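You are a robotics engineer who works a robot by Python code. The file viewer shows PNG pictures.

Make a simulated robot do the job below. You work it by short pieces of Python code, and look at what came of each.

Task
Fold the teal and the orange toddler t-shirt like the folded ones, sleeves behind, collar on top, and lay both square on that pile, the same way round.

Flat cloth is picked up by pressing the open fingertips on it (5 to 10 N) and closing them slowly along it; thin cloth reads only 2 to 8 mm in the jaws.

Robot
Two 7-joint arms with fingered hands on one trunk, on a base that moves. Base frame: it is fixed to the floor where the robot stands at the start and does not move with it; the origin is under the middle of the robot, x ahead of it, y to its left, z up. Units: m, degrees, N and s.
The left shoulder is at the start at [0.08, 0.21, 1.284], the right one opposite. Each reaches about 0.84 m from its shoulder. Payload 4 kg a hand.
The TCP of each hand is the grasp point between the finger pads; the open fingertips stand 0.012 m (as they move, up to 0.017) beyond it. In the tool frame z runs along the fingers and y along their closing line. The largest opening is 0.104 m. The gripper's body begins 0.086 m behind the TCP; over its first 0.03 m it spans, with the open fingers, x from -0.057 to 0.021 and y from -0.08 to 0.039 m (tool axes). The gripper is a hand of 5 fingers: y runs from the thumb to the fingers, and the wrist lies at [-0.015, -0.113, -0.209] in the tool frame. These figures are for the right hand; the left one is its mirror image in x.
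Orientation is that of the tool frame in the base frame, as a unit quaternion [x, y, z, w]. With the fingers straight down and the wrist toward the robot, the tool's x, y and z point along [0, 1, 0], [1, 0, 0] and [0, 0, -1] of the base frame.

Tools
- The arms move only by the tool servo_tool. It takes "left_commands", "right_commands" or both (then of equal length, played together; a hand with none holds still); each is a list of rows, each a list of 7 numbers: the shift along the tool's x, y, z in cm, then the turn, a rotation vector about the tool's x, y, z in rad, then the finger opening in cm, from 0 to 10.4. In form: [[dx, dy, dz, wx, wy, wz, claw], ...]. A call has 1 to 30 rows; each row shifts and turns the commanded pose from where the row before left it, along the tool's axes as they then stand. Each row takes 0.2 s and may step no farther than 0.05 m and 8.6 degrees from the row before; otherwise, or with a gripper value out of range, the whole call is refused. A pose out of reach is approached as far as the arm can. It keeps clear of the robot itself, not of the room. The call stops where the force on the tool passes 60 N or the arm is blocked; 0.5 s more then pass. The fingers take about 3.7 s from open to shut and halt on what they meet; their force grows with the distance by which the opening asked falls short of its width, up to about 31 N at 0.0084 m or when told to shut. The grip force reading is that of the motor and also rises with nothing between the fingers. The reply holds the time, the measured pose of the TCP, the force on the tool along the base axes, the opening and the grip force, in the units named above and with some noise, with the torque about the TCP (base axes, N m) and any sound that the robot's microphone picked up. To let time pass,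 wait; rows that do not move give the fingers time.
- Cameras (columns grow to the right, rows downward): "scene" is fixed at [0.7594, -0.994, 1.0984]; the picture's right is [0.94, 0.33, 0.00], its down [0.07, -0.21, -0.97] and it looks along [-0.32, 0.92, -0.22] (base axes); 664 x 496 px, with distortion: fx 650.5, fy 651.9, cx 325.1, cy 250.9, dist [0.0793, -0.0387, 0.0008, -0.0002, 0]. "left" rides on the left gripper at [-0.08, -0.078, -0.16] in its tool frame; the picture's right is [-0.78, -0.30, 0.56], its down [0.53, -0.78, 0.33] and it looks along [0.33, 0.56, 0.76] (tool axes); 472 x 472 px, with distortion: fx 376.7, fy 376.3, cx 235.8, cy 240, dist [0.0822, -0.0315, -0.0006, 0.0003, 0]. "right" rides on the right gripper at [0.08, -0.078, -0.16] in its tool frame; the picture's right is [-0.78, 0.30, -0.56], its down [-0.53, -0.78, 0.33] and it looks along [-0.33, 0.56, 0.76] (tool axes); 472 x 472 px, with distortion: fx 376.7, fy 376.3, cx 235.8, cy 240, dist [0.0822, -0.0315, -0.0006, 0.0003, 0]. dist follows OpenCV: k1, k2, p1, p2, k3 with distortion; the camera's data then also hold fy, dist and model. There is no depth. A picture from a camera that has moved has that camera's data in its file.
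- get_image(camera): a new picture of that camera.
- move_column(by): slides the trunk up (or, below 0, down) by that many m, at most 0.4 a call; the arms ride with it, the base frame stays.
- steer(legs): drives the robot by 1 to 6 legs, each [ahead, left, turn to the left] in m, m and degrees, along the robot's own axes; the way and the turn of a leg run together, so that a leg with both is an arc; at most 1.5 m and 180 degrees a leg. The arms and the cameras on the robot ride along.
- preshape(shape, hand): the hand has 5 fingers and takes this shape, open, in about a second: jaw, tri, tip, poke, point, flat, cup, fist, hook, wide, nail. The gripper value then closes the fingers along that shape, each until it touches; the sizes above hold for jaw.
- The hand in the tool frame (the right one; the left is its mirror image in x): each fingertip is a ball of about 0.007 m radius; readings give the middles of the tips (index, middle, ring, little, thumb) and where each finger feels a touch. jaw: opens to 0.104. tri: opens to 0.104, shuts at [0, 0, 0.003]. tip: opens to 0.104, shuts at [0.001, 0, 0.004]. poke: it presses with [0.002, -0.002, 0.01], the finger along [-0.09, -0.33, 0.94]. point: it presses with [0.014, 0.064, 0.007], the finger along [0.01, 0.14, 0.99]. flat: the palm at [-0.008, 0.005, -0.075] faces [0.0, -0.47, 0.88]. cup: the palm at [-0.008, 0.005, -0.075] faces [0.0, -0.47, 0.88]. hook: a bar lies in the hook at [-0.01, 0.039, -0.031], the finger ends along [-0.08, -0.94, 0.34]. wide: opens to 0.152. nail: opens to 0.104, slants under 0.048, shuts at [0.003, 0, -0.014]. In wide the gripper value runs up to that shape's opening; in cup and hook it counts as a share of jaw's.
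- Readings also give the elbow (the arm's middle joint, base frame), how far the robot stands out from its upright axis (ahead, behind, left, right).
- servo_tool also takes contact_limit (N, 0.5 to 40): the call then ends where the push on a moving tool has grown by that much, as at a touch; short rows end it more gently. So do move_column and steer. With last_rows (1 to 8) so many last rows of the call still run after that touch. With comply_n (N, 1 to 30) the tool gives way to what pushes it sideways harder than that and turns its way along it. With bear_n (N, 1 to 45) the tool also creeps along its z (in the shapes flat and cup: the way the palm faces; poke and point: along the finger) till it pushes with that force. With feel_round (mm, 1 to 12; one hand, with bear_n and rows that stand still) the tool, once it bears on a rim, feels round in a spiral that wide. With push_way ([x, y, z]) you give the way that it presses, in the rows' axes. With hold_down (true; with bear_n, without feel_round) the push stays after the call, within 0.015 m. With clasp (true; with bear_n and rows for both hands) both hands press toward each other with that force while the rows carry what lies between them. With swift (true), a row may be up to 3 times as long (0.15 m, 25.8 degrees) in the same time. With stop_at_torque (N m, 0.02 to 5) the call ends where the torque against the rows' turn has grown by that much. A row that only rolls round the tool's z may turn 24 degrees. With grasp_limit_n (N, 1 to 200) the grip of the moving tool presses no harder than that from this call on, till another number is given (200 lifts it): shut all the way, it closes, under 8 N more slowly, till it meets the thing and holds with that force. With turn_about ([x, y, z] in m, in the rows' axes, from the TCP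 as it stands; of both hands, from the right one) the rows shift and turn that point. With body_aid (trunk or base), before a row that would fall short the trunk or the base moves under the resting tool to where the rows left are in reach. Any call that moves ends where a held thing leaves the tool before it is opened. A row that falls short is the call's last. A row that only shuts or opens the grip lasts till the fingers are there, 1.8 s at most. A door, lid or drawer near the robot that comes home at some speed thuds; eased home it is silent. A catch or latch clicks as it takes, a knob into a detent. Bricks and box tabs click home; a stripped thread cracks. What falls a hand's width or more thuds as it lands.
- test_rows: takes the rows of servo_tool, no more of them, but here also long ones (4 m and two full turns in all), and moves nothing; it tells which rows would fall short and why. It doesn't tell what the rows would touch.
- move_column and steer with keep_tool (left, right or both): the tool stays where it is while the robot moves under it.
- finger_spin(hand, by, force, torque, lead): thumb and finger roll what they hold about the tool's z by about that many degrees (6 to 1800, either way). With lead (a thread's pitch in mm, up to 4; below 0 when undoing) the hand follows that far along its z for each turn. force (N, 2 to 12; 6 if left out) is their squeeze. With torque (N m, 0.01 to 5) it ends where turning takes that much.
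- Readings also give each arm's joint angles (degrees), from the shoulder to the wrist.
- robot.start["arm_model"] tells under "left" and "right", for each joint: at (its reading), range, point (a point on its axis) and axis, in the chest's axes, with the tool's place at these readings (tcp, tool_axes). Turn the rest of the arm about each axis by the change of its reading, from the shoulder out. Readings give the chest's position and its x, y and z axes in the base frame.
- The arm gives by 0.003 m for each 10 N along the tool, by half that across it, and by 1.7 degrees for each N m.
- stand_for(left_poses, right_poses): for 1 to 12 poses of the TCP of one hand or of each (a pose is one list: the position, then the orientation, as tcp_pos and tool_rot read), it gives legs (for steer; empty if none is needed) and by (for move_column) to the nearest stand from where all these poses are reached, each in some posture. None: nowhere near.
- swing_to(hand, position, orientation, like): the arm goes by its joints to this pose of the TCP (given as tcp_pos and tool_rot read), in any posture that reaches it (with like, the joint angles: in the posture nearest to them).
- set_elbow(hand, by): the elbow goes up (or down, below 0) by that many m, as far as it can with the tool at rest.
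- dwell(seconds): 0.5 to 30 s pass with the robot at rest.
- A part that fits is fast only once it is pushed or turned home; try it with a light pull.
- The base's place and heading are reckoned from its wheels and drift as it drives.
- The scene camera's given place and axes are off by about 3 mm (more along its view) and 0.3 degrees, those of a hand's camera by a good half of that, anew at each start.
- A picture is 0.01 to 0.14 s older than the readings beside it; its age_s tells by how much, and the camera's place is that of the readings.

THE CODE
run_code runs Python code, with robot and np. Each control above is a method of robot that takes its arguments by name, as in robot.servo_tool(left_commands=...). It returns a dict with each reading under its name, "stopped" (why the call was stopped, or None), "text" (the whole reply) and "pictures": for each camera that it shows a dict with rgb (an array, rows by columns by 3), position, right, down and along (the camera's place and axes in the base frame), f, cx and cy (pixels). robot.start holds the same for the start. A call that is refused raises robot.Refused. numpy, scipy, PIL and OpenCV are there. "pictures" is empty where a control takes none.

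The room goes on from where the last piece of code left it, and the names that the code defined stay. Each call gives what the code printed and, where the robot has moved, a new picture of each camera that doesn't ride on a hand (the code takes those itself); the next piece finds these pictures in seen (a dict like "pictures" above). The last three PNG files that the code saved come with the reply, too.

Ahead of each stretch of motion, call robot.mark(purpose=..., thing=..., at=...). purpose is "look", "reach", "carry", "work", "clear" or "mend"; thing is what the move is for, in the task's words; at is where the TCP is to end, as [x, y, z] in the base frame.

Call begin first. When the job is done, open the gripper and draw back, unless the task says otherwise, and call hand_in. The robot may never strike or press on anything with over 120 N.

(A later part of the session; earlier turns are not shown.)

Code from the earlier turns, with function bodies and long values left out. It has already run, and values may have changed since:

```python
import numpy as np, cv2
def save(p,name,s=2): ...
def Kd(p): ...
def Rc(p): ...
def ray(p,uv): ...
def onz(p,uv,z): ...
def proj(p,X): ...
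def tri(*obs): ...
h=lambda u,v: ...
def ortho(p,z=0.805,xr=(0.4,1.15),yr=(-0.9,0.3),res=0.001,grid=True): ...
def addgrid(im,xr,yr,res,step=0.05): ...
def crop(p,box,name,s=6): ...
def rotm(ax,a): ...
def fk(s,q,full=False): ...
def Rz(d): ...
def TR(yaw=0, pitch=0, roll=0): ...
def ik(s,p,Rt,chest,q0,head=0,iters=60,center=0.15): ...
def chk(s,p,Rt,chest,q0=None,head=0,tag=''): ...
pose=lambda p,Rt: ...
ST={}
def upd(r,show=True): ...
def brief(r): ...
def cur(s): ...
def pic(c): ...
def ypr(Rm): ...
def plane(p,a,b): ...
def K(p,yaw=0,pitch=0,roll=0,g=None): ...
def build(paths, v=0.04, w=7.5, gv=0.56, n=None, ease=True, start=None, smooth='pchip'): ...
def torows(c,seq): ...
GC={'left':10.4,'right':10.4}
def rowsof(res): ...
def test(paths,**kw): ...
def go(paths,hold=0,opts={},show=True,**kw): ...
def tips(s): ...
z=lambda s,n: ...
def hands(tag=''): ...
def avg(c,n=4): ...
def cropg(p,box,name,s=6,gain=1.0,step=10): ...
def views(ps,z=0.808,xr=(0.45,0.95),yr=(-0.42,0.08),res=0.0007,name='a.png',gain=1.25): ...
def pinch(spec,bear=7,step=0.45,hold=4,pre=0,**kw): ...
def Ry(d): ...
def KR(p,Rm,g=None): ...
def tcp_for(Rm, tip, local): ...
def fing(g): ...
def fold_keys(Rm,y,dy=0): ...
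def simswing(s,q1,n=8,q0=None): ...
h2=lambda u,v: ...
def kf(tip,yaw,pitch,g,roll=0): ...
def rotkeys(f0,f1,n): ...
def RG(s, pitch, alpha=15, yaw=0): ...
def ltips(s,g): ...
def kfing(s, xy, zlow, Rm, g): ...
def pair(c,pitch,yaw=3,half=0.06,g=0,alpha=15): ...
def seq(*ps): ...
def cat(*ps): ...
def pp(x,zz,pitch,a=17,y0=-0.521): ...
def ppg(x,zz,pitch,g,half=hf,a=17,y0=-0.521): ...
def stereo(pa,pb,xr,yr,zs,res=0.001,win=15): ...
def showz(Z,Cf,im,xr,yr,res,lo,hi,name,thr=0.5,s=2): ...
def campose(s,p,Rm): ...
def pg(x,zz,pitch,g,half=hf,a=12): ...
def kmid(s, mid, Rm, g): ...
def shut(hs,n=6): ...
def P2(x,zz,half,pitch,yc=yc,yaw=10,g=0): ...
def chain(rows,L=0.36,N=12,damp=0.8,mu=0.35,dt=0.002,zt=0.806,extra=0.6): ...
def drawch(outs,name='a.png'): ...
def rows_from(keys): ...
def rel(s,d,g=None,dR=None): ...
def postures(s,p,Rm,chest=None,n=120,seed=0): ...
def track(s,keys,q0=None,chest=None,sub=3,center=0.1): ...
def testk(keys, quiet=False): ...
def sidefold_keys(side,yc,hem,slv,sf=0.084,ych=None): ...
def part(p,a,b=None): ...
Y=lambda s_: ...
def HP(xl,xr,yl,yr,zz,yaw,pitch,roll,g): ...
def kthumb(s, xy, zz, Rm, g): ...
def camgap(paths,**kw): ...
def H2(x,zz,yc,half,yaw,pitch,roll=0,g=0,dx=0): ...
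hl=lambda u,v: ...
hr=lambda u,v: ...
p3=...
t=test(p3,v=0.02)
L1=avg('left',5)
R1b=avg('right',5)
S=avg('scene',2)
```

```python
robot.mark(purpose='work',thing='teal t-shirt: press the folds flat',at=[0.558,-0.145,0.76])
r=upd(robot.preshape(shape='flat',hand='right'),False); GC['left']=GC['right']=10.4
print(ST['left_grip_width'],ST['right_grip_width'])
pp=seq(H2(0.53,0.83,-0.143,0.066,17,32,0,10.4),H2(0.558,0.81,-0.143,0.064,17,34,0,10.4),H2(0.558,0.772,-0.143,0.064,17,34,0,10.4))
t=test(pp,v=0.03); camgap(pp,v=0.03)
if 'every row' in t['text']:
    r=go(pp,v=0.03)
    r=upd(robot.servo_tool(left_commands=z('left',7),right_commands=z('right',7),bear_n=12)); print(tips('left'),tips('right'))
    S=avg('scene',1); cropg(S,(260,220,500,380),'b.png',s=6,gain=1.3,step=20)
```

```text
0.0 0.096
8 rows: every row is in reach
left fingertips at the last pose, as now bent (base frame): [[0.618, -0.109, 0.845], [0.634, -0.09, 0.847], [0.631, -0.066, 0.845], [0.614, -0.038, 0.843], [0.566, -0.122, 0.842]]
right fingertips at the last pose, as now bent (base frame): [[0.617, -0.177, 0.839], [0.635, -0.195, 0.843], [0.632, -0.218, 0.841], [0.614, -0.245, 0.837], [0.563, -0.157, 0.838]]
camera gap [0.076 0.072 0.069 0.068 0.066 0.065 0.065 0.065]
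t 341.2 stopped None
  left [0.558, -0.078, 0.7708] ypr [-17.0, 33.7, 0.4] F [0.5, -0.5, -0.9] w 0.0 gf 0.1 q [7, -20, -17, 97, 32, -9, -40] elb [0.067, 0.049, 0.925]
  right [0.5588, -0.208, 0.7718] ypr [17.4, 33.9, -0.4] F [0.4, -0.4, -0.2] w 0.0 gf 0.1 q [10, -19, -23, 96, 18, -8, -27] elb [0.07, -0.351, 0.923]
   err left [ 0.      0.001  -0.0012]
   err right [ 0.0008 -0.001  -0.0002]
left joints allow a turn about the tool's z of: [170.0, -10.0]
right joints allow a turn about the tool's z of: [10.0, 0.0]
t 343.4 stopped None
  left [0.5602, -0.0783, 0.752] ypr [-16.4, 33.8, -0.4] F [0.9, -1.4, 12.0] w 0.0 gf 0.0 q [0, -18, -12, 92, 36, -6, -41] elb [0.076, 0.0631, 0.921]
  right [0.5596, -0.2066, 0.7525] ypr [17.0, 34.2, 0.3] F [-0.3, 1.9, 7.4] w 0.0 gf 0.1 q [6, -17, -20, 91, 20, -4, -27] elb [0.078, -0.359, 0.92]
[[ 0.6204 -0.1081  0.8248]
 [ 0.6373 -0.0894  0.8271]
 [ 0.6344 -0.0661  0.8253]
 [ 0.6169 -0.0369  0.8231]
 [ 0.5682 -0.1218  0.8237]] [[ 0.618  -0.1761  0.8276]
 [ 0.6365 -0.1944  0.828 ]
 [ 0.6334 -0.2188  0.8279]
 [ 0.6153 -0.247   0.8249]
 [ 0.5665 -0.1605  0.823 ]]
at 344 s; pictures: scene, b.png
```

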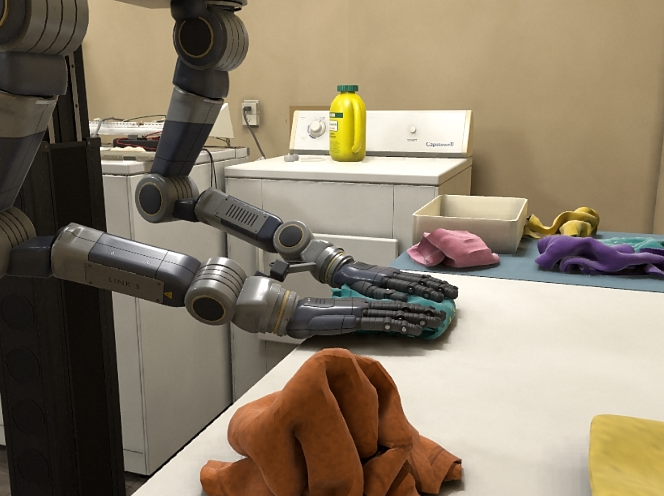

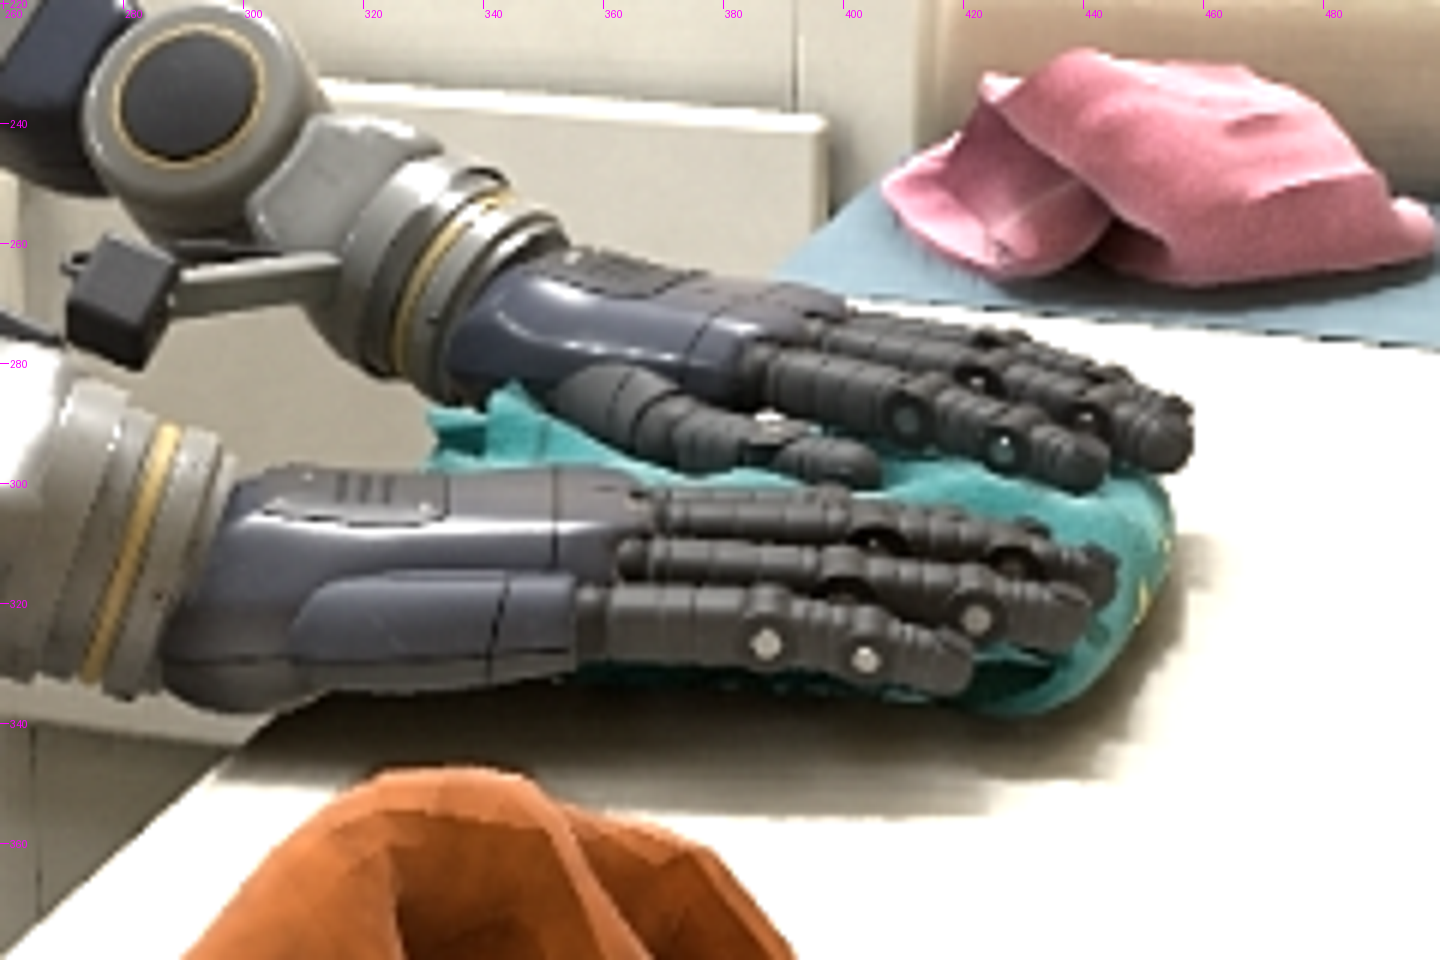

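```python
def rock(s,deg):
    p,Rm,_=cur(s); piv=p+Rm@np.array([0,0.005,-0.075]); y=ypr(Rm); R2=TR(y[0],y[1]+deg,y[2]); return KR(piv-R2@np.array([0,0.005,-0.075]),R2,10.4)
r=go({s:[rock(s,-5)] for s in('left','right')},w=2,ease=False,hold=3,opts=dict(bear_n=12)); print(tips('left')[:,2],tips('right')[:,2])
robot.mark(purpose='reach',thing='teal t-shirt collar end (all layers)',at=[0.487,-0.145,0.81])
pp=seq(H2(0.555,0.80,-0.143,0.064,17,30,0,10.4),H2(0.53,0.86,-0.143,0.064,18,30,0,10.4),H2(0.47,0.885,-0.143,0.064,18,30,0,10.4))
r=go(pp,v=0.035)
hands(); S=avg('scene',2); cropg(S,(260,220,500,380),'b.png',s=6,gain=1.3,step=20)
L1=avg('left',2); R1b=avg('right',2)
views([L1,R1b],z=0.825,xr=(0.40,0.72),yr=(-0.30,-0.02),res=0.0004,name='a.png',gain=1.5)
```

```text
t 346.4 stopped None
  left [0.5553, -0.0767, 0.7494] ypr [-16.2, 29.3, -0.3] F [1.5, -3.1, 12.3] w 0.096 gf 0.1 q [14, -19, -22, 95, 27, -13, -37] elb [0.073, 0.036, 0.923]
  right [0.5562, -0.2091, 0.7498] ypr [16.7, 29.7, 0.6] F [1.8, -1.3, 11.3] w 0.096 gf 0.0 q [15, -18, -27, 93, 16, -12, -25] elb [0.077, -0.343, 0.921]
   err left [ 0.0006 -0.0001  0.0004]
   err right [ 0.0022 -0.0008  0.0004]
left joints allow a turn about the tool's z of: [180.0, -10.0]
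right joints allow a turn about the tool's z of: [10.0, 0.0]
[0.818  0.8176 0.8173 0.8171 0.8194] [0.8197 0.819  0.8195 0.8184 0.8199]
t 349.1 stopped None
  left [0.4698, -0.0798, 0.8788] ypr [-18.4, 29.5, 0.6] F [0.8, -0.3, -1.5] w 0.0 gf 0.1 q [16, -41, -24, 128, 15, -27, -34] elb [-0.018, 0.007, 0.987]
  right [0.4699, -0.2048, 0.8781] ypr [18.2, 28.9, -0.5] F [1.5, -1.3, 0.4] w 0.0 gf 0.0 q [17, -40, -31, 127, 2, -27, -24] elb [-0.015, -0.311, 0.983]
   err left [-0.0002 -0.0008 -0.0062]
   err right [-0.0001  0.0022 -0.0069]
left joints allow a turn about the tool's z of: [110.0, 0.0]
right joints allow a turn about the tool's z of: [0.0, -120.0]
at 349 s; pictures: scene, hands.png, b.png, a.png
```

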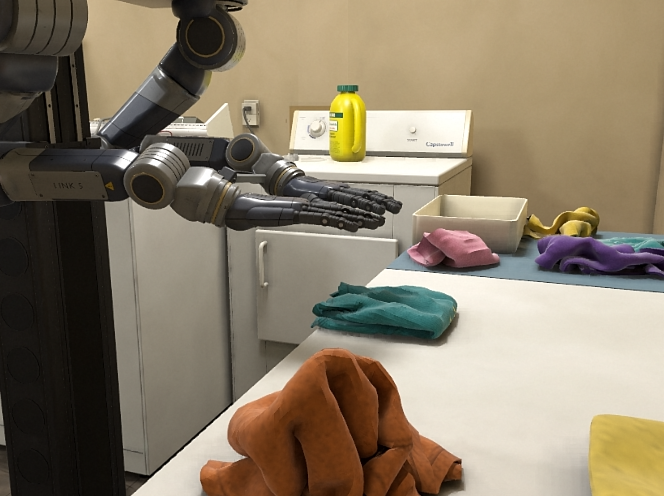

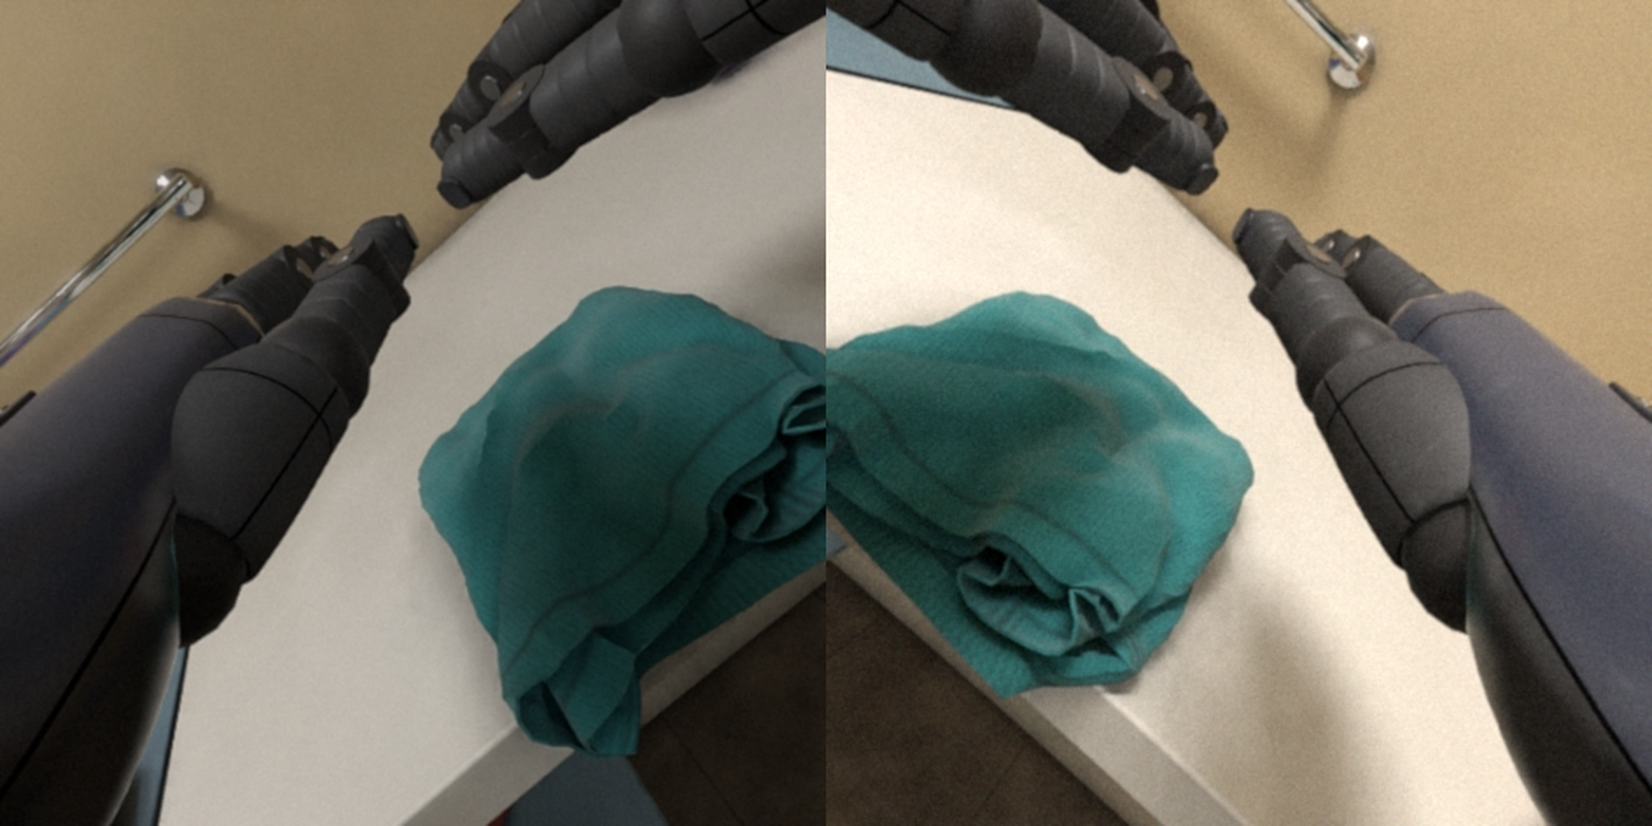

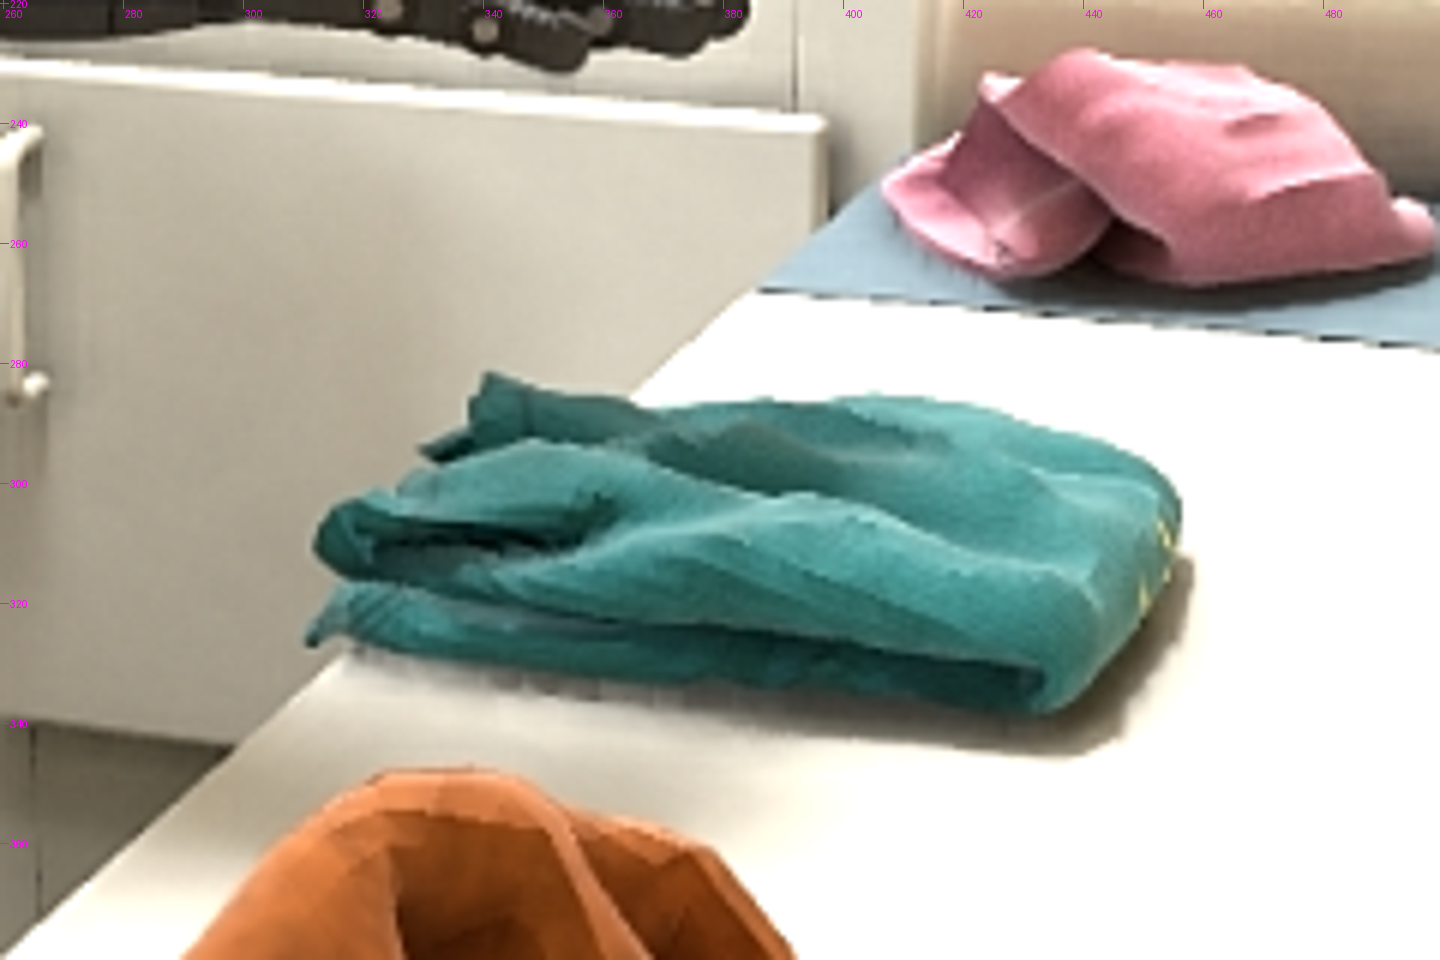

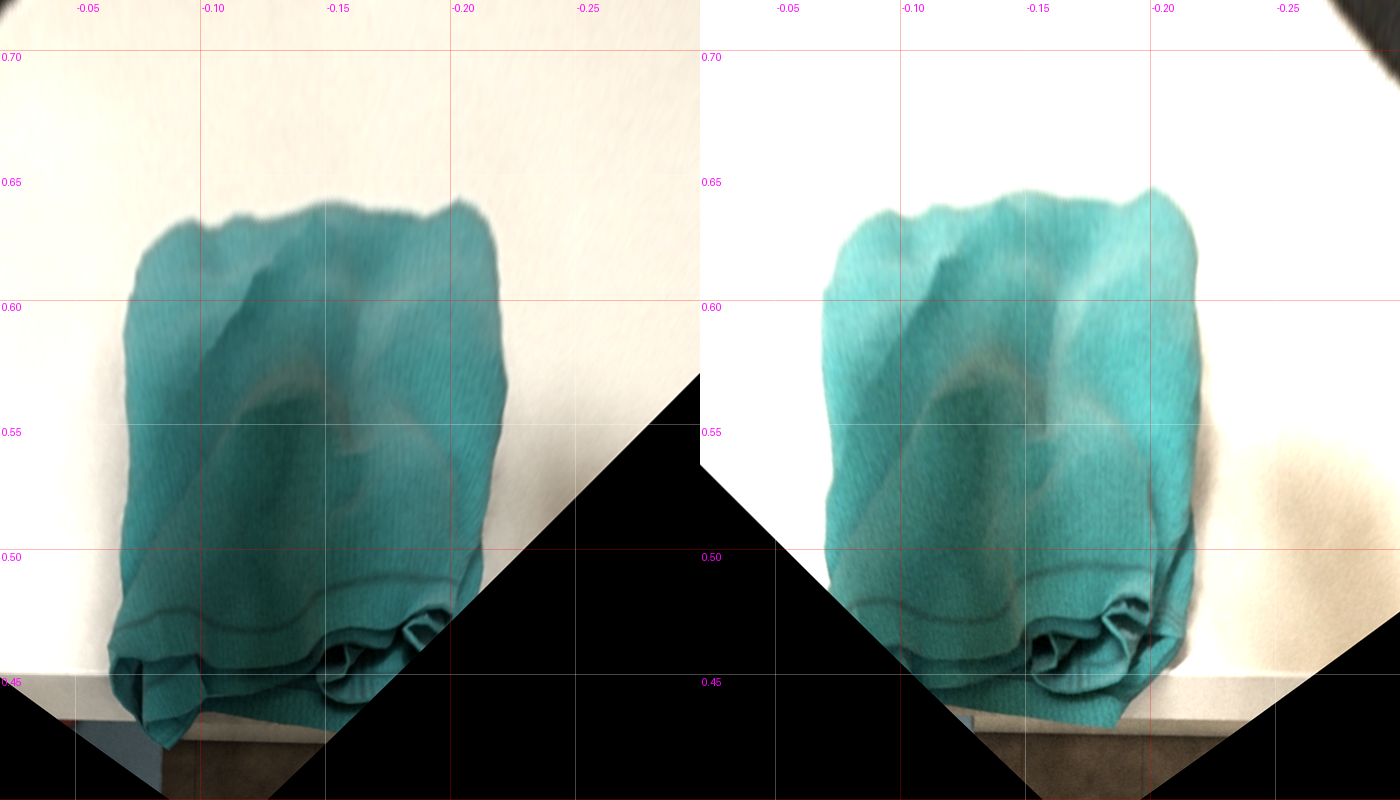

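```python
def FT(F,T,yc=-0.14,half=0.053,alpha=17,yaw=0):
    F=np.array(F);T=np.array(T); d=F-T; ang=np.degrees(np.arctan2(d[1],d[0]))-1; m=(F+T)/2; g=max((np.linalg.norm(d)/0.992-0.0145)*100,0)
    out={}
    for s,sg in(('left',1),('right',-1)):
        Rm=RG(s,ang,alpha,yaw); out[s]=KR(np.array([m[0],yc+sg*half,m[1]])-0.0035*Rm[:,2],Rm,g)
    return out
W=[FT((0.470,0.858),(0.425,0.778)),FT((0.498,0.850),(0.460,0.773)),FT((0.496,0.8165),(0.460,0.772)),FT((0.478,0.8165),(0.458,0.776)),FT((0.466,0.814),(0.456,0.792))]
for w in W: print(w['left'][0].round(3),ypr(w['left'][1]),round(w['left'][2],1))
lift=[pair((0.47,-0.14,0.86),60,0,0.053,0,17),pair((0.54,-0.14,0.98),35,0,0.053,0,17),pair((0.62,-0.14,1.07),20,0,0.053,0,17)]
testk(seq(*W)); testk(seq(*W,*lift))
```

```text
[ 0.445 -0.086  0.82 ] [-14.8, 59.8, -2.5] 7.8
[ 0.476 -0.086  0.813] [-16.3, 62.8, -0.8] 7.2
[ 0.475 -0.086  0.796] [-11.6, 50.4, -6.4] 4.3
[ 0.465 -0.086  0.798] [-16.3, 62.8, -0.8] 3.1
[ 0.458 -0.086  0.805] [-17.3, 64.5, 0.4] 1.0
every row is in reach
every row is in reach
at 349 s; pictures: scene
```

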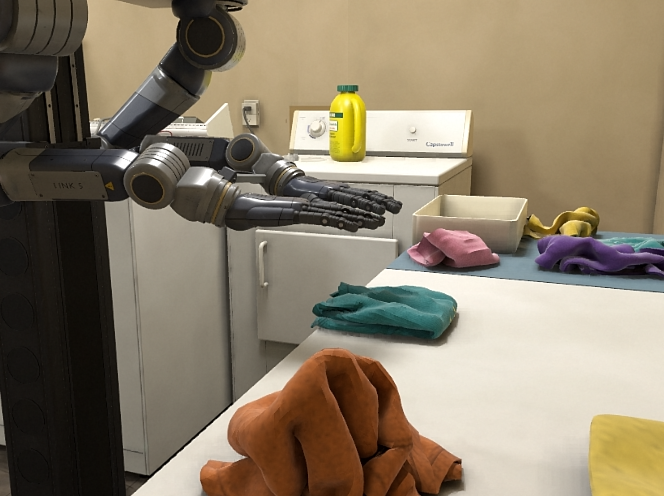

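```python
r=upd(robot.preshape(shape='jaw',hand='left'),False); r=upd(robot.preshape(shape='jaw',hand='right'),False); GC['left']=GC['right']=10.4
yc=-0.141
W=[FT((0.470,0.862),(0.423,0.778),yc),FT((0.497,0.850),(0.459,0.772),yc),FT((0.496,0.8175),(0.459,0.772),yc),FT((0.478,0.8170),(0.458,0.776),yc),FT((0.466,0.814),(0.456,0.792),yc)]
pp=seq(pair((0.435,yc,0.855),46,0,0.058,9.2,17),W[0],W[1])
t=test(pp,v=0.03); camgap(pp,v=0.03)
if 'every row' in t['text']:
    r=go(pp,v=0.03); print(tips('left'),tips('right'))
    hands(); S=avg('scene',2); cropg(S,(240,220,480,400),'b.png',s=6,gain=1.3,step=20)
```

```text
8 rows: every row is in reach
left fingertips at the last pose, as now bent (base frame): [[0.5, -0.101, 0.862], [0.507, -0.086, 0.863], [0.509, -0.068, 0.865], [0.496, -0.049, 0.871], [0.451, -0.08, 0.759]]
right fingertips at the last pose, as now bent (base frame): [[0.501, -0.181, 0.864], [0.508, -0.196, 0.864], [0.509, -0.214, 0.866], [0.496, -0.235, 0.873], [0.451, -0.197, 0.761]]
camera gap [0.064 0.067 0.068 0.064 0.06  0.059 0.059 0.059]
t 353.1 stopped None
  left [0.4752, -0.0876, 0.8124] ypr [-16.7, 63.0, -0.7] F [1.5, -0.1, -1.0] w 0.0705 gf 0.1 q [-32, -31, -3, 88, 24, 47, -22] elb [0.041, 0.151, 0.956]
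  right [0.4759, -0.1949, 0.8123] ypr [16.8, 63.4, 0.5] F [-0.4, -0.2, -0.1] w 0.064 gf 0.1 q [-15, -30, -13, 86, 10, 45, -15] elb [0.024, -0.409, 0.951]
   err left [ 0.0002 -0.0005 -0.0002]
   err right [ 0.0009  0.     -0.0003]
left joints allow a turn about the tool's z of: [110.0, -150.0]
right joints allow a turn about the tool's z of: [70.0, -100.0]
[[ 0.4952 -0.0996  0.8487]
 [ 0.5004 -0.0843  0.8496]
 [ 0.5019 -0.0675  0.8507]
 [ 0.4957 -0.0484  0.8591]
 [ 0.4605 -0.0837  0.7745]] [[ 0.4956 -0.1827  0.8462]
 [ 0.5006 -0.1984  0.8467]
 [ 0.5028 -0.2151  0.8513]
 [ 0.4962 -0.2335  0.8593]
 [ 0.4642 -0.1988  0.7814]]
at 353 s; pictures: scene, hands.png, b.png
```

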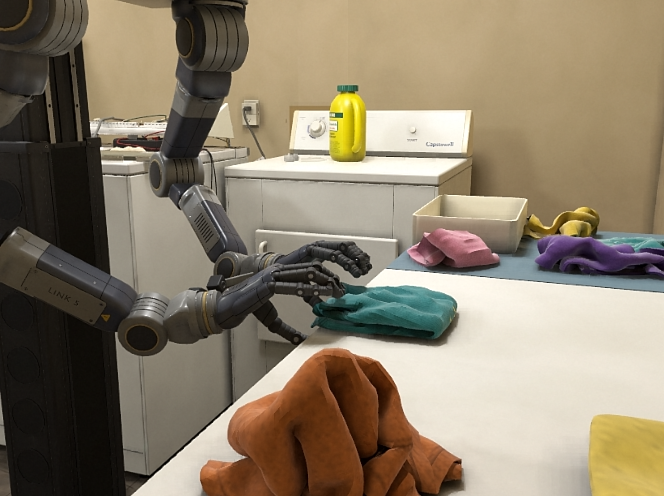

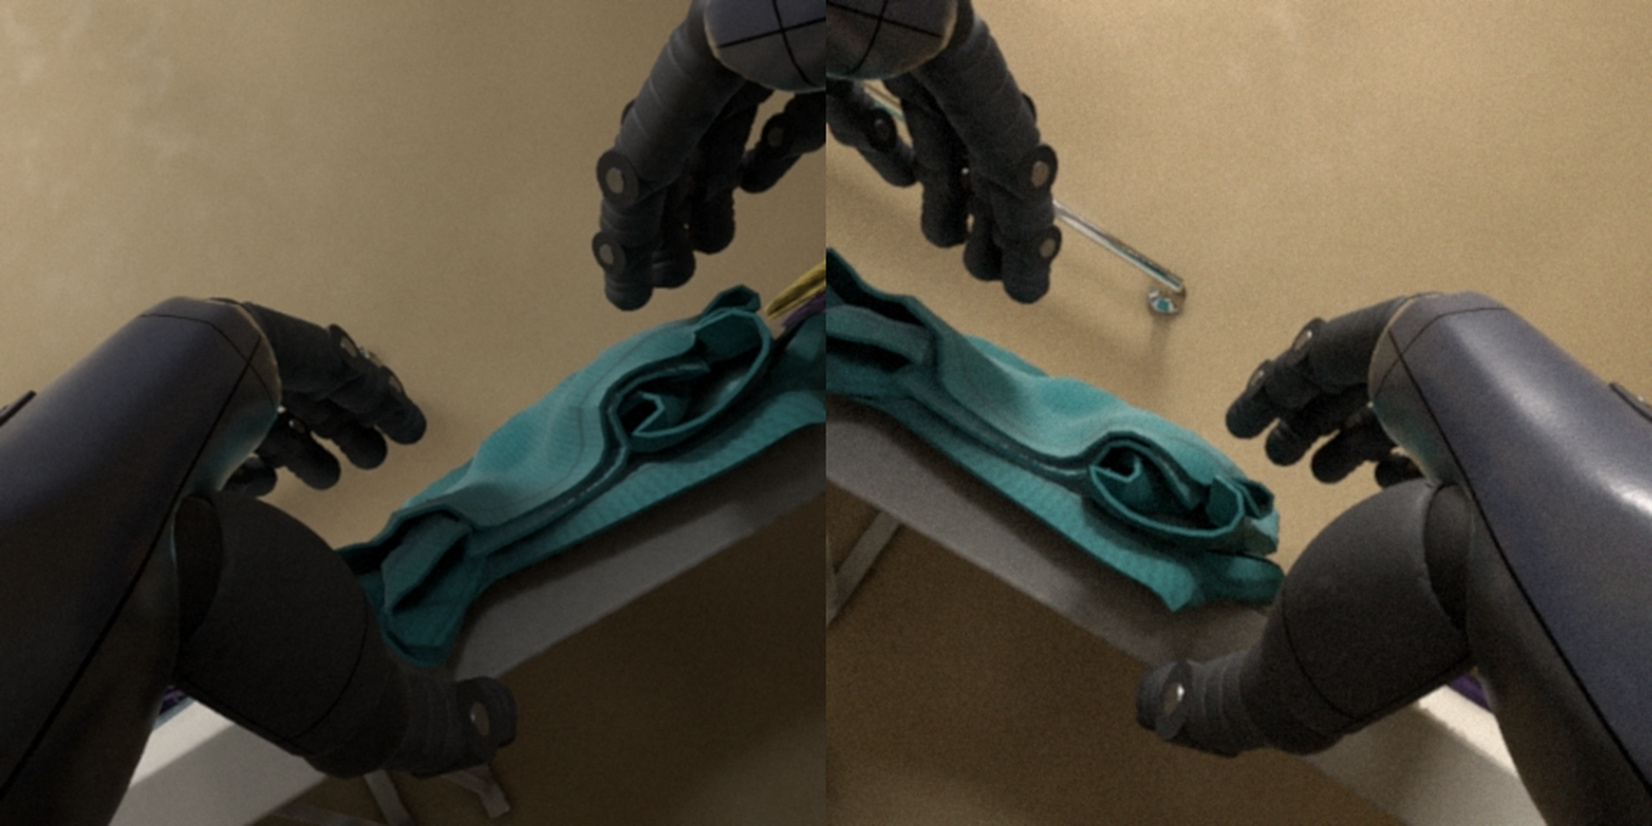

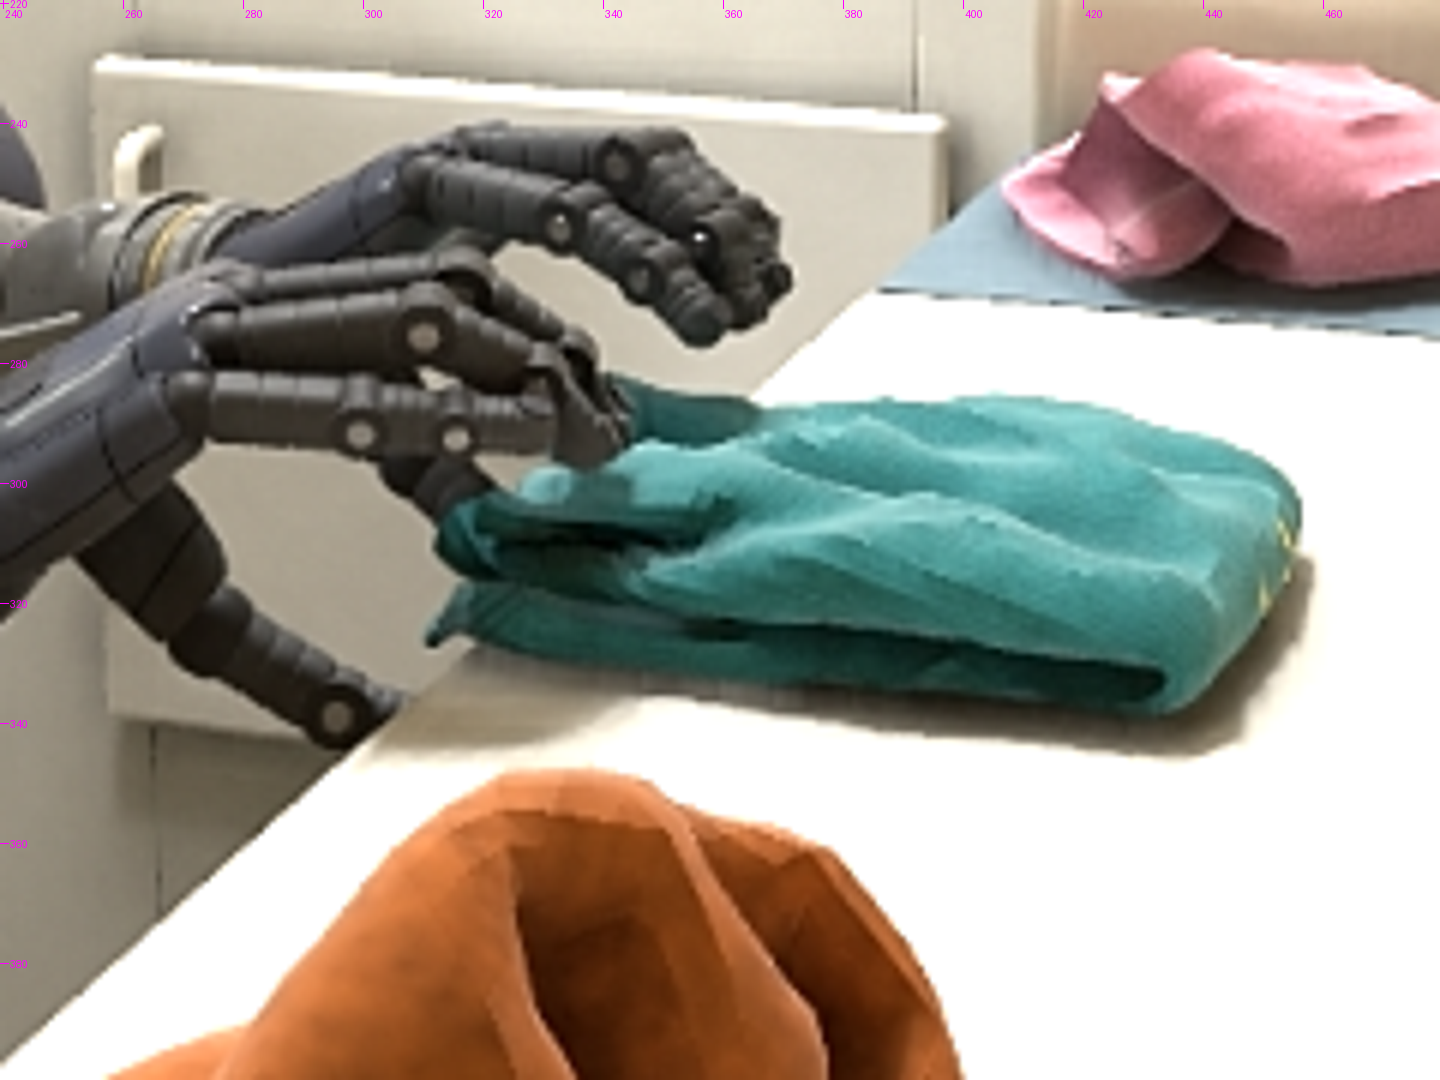

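```python
W2=FT((0.497,0.8175),(0.459,0.773),yc)
r=go(seq(W2),v=0.012,hold=1); print(tips('left'),tips('right'))
hands('1')
if not r['stopped']:
    r=go(seq(FT((0.478,0.8170),(0.457,0.777),yc)),v=0.008,hold=1); print(tips('left'),tips('right'))
    hands('2'); S=avg('scene',2); cropg(S,(240,220,480,400),'b.png',s=6,gain=1.3,step=20)
```

```text
t 355.5 stopped None
  left [0.4752, -0.0871, 0.7988] ypr [-11.3, 49.1, -7.0] F [-0.6, -2.3, 3.3] w 0.031 gf 2.2 q [-26, -34, -5, 97, 31, 27, -25] elb [0.021, 0.141, 0.965]
  right [0.4745, -0.194, 0.7981] ypr [11.3, 48.8, 6.6] F [0.0, -0.7, 0.6] w 0.045 gf 0.1 q [-10, -34, -15, 96, 15, 24, -17] elb [0.006, -0.397, 0.963]
   err left [-0.0003 -0.      0.0013]
   err right [-0.001   0.0009  0.0006]
left joints allow a turn about the tool's z of: [90.0, -60.0]
right joints allow a turn about the tool's z of: [30.0, -80.0]
[[ 0.4892 -0.0964  0.813 ]
 [ 0.4961 -0.0804  0.8148]
 [ 0.4954 -0.0636  0.8121]
 [ 0.4934 -0.046   0.8197]
 [ 0.4663 -0.0855  0.7853]] [[ 0.4952 -0.1838  0.8187]
 [ 0.5002 -0.1993  0.8172]
 [ 0.5014 -0.2161  0.8191]
 [ 0.4988 -0.2344  0.8271]
 [ 0.4567 -0.1967  0.7732]]
t 357.7 stopped None
  left [0.4649, -0.0869, 0.7967] ypr [-15.8, 61.4, -1.4] F [1.2, -3.3, 0.2] w 0.0299 gf 0.1 q [-31, -32, -5, 86, 24, 48, -21] elb [0.038, 0.149, 0.957]
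  right [0.4645, -0.1954, 0.8001] ypr [15.4, 61.8, 1.7] F [-0.9, -0.7, 3.7] w 0.0192 gf 0.9 q [-14, -31, -14, 85, 11, 46, -15] elb [0.019, -0.408, 0.955]
   err left [ 0.0003  0.0002 -0.002 ]
   err right [-0.0001 -0.0005  0.0014]
left joints allow a turn about the tool's z of: [110.0, -140.0]
right joints allow a turn about the tool's z of: [70.0, -100.0]
[[ 0.4773 -0.0966  0.8147]
 [ 0.4823 -0.0806  0.8152]
 [ 0.4839 -0.0631  0.8168]
 [ 0.479  -0.0456  0.8243]
 [ 0.457  -0.0849  0.7745]] [[ 0.475  -0.1867  0.8137]
 [ 0.4791 -0.2029  0.8139]
 [ 0.4789 -0.2192  0.8098]
 [ 0.4732 -0.2373  0.8181]
 [ 0.4592 -0.197   0.7849]]
at 361 s; pictures: scene, hands1.png, hands2.png, b.png
```

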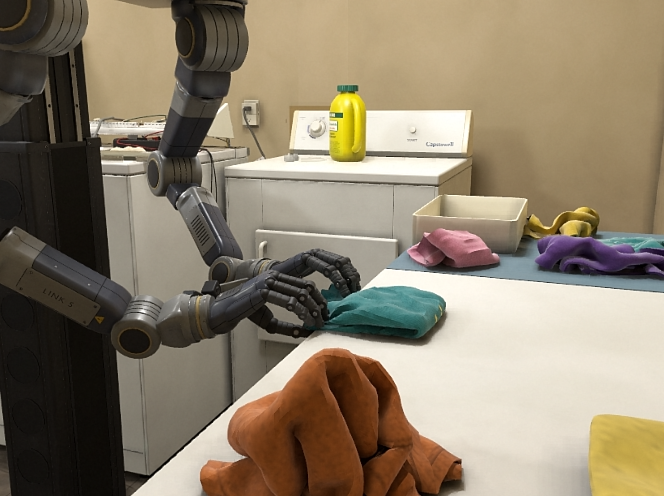

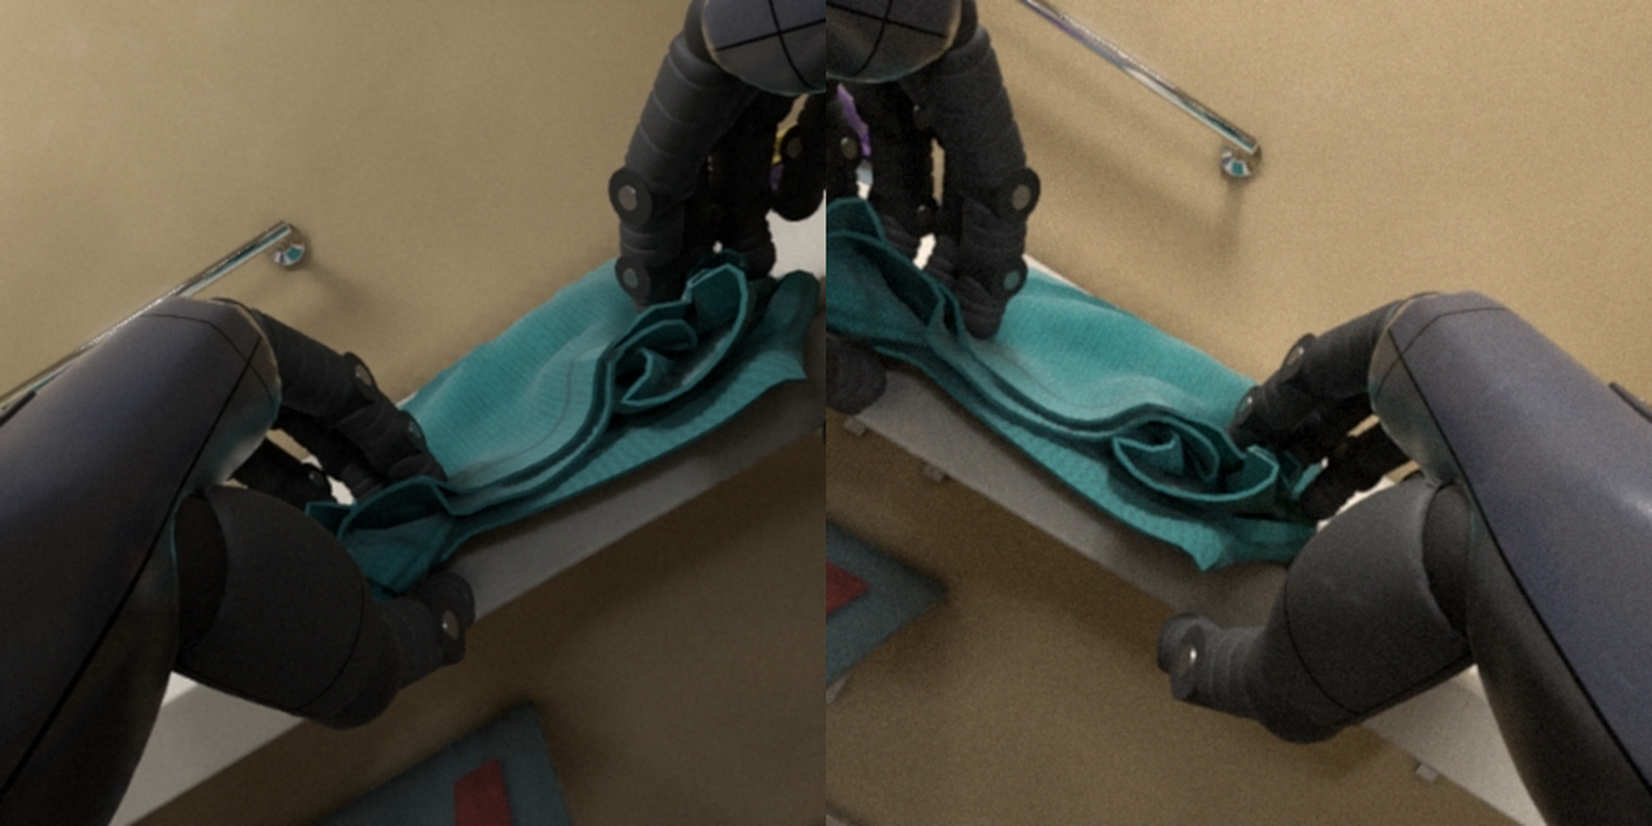

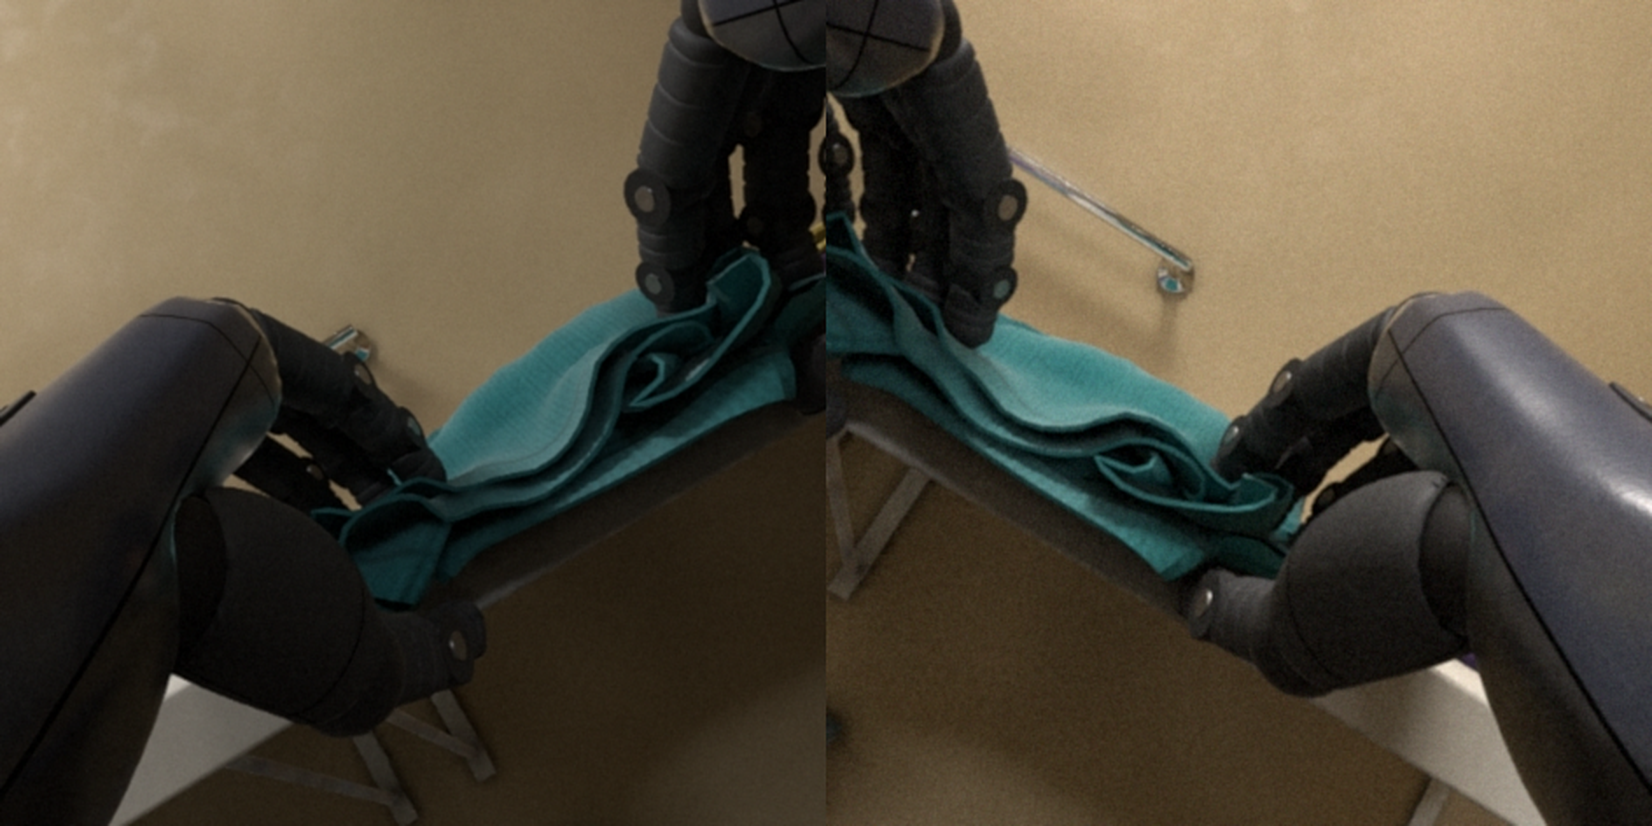

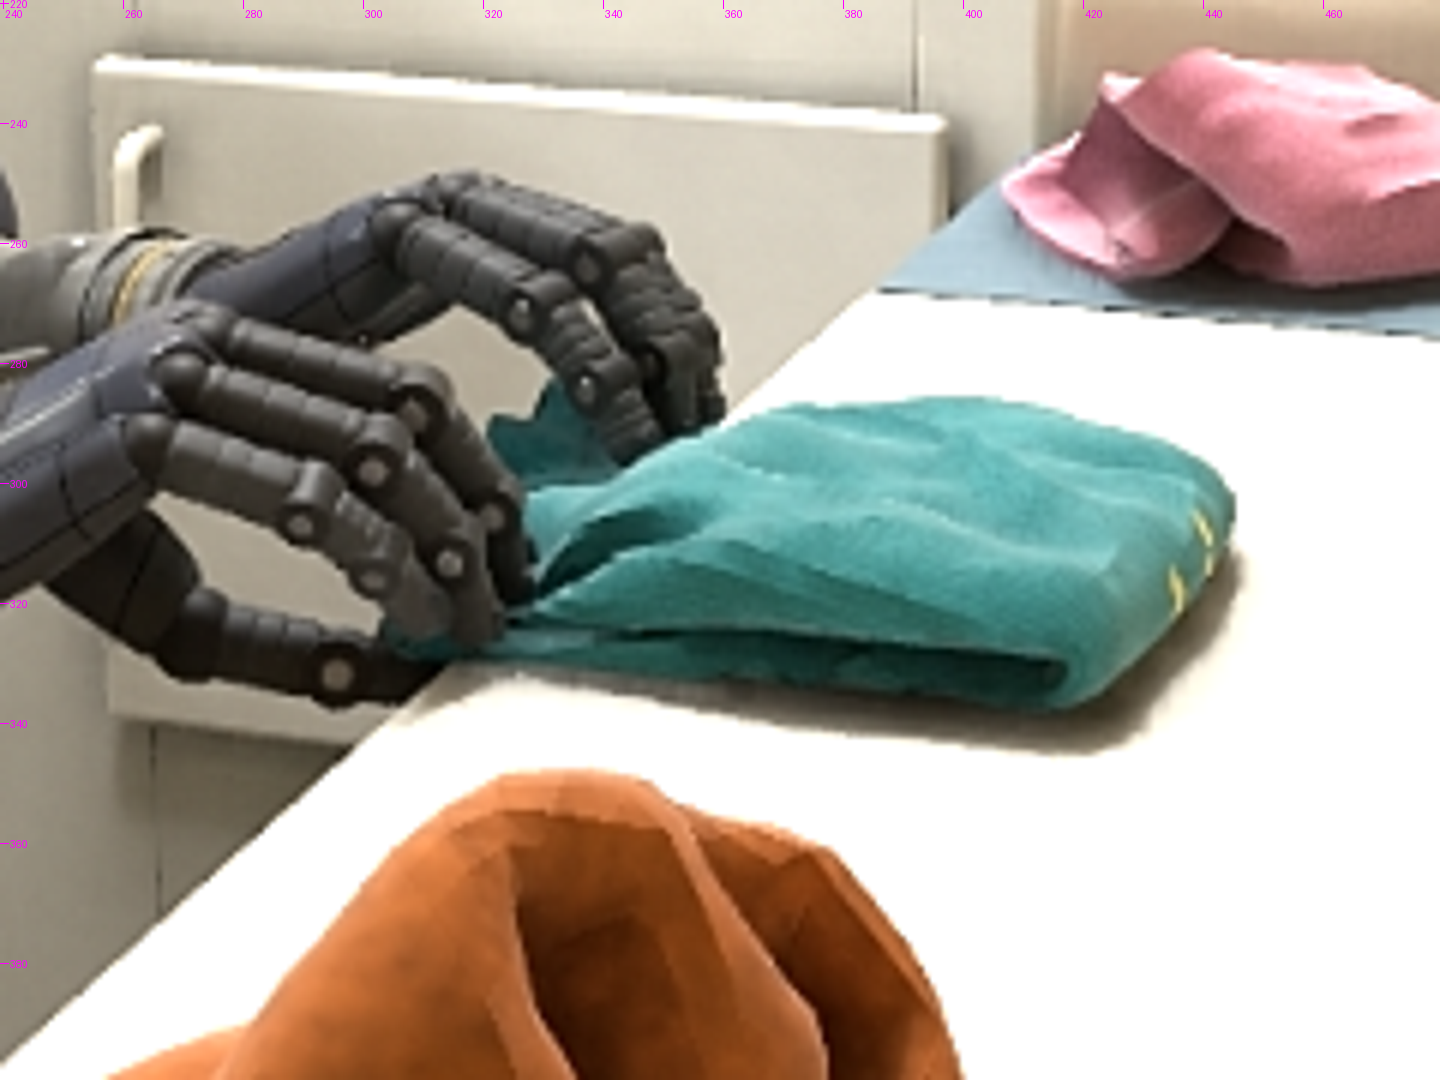

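```python
r=go(seq(FT((0.470,0.8155),(0.457,0.785),yc),FT((0.465,0.814),(0.455,0.791),yc)),v=0.008,ease=False,show=False); r=shut(['left','right'],6)
print(tips('left'),tips('right'))
hands(); S=avg('scene',2); cropg(S,(240,220,480,400),'b.png',s=6,gain=1.3,step=20)
```

```text
t 364.6 stopped None
  left [0.4563, -0.087, 0.8042] ypr [-17.4, 65.6, 0.6] F [1.0, -3.5, 3.1] w 0.0032 gf 30.7 q [-31, -32, -6, 83, 22, 55, -21] elb [0.039, 0.15, 0.957]
  right [0.4576, -0.1937, 0.8051] ypr [17.9, 65.8, -0.5] F [0.6, 0.5, 4.9] w 0.006 gf 31.5 q [-16, -30, -14, 82, 10, 52, -16] elb [0.024, -0.413, 0.953]
[[ 0.4613 -0.095   0.8106]
 [ 0.4696 -0.0782  0.8151]
 [ 0.4655 -0.0612  0.8082]
 [ 0.4605 -0.0438  0.8151]
 [ 0.4576 -0.0822  0.8052]] [[ 0.4655 -0.1894  0.816 ]
 [ 0.469  -0.2014  0.8149]
 [ 0.4691 -0.2187  0.81  ]
 [ 0.4627 -0.2372  0.8168]
 [ 0.4559 -0.1942  0.8022]]
at 365 s; pictures: scene, hands.png, b.png
```

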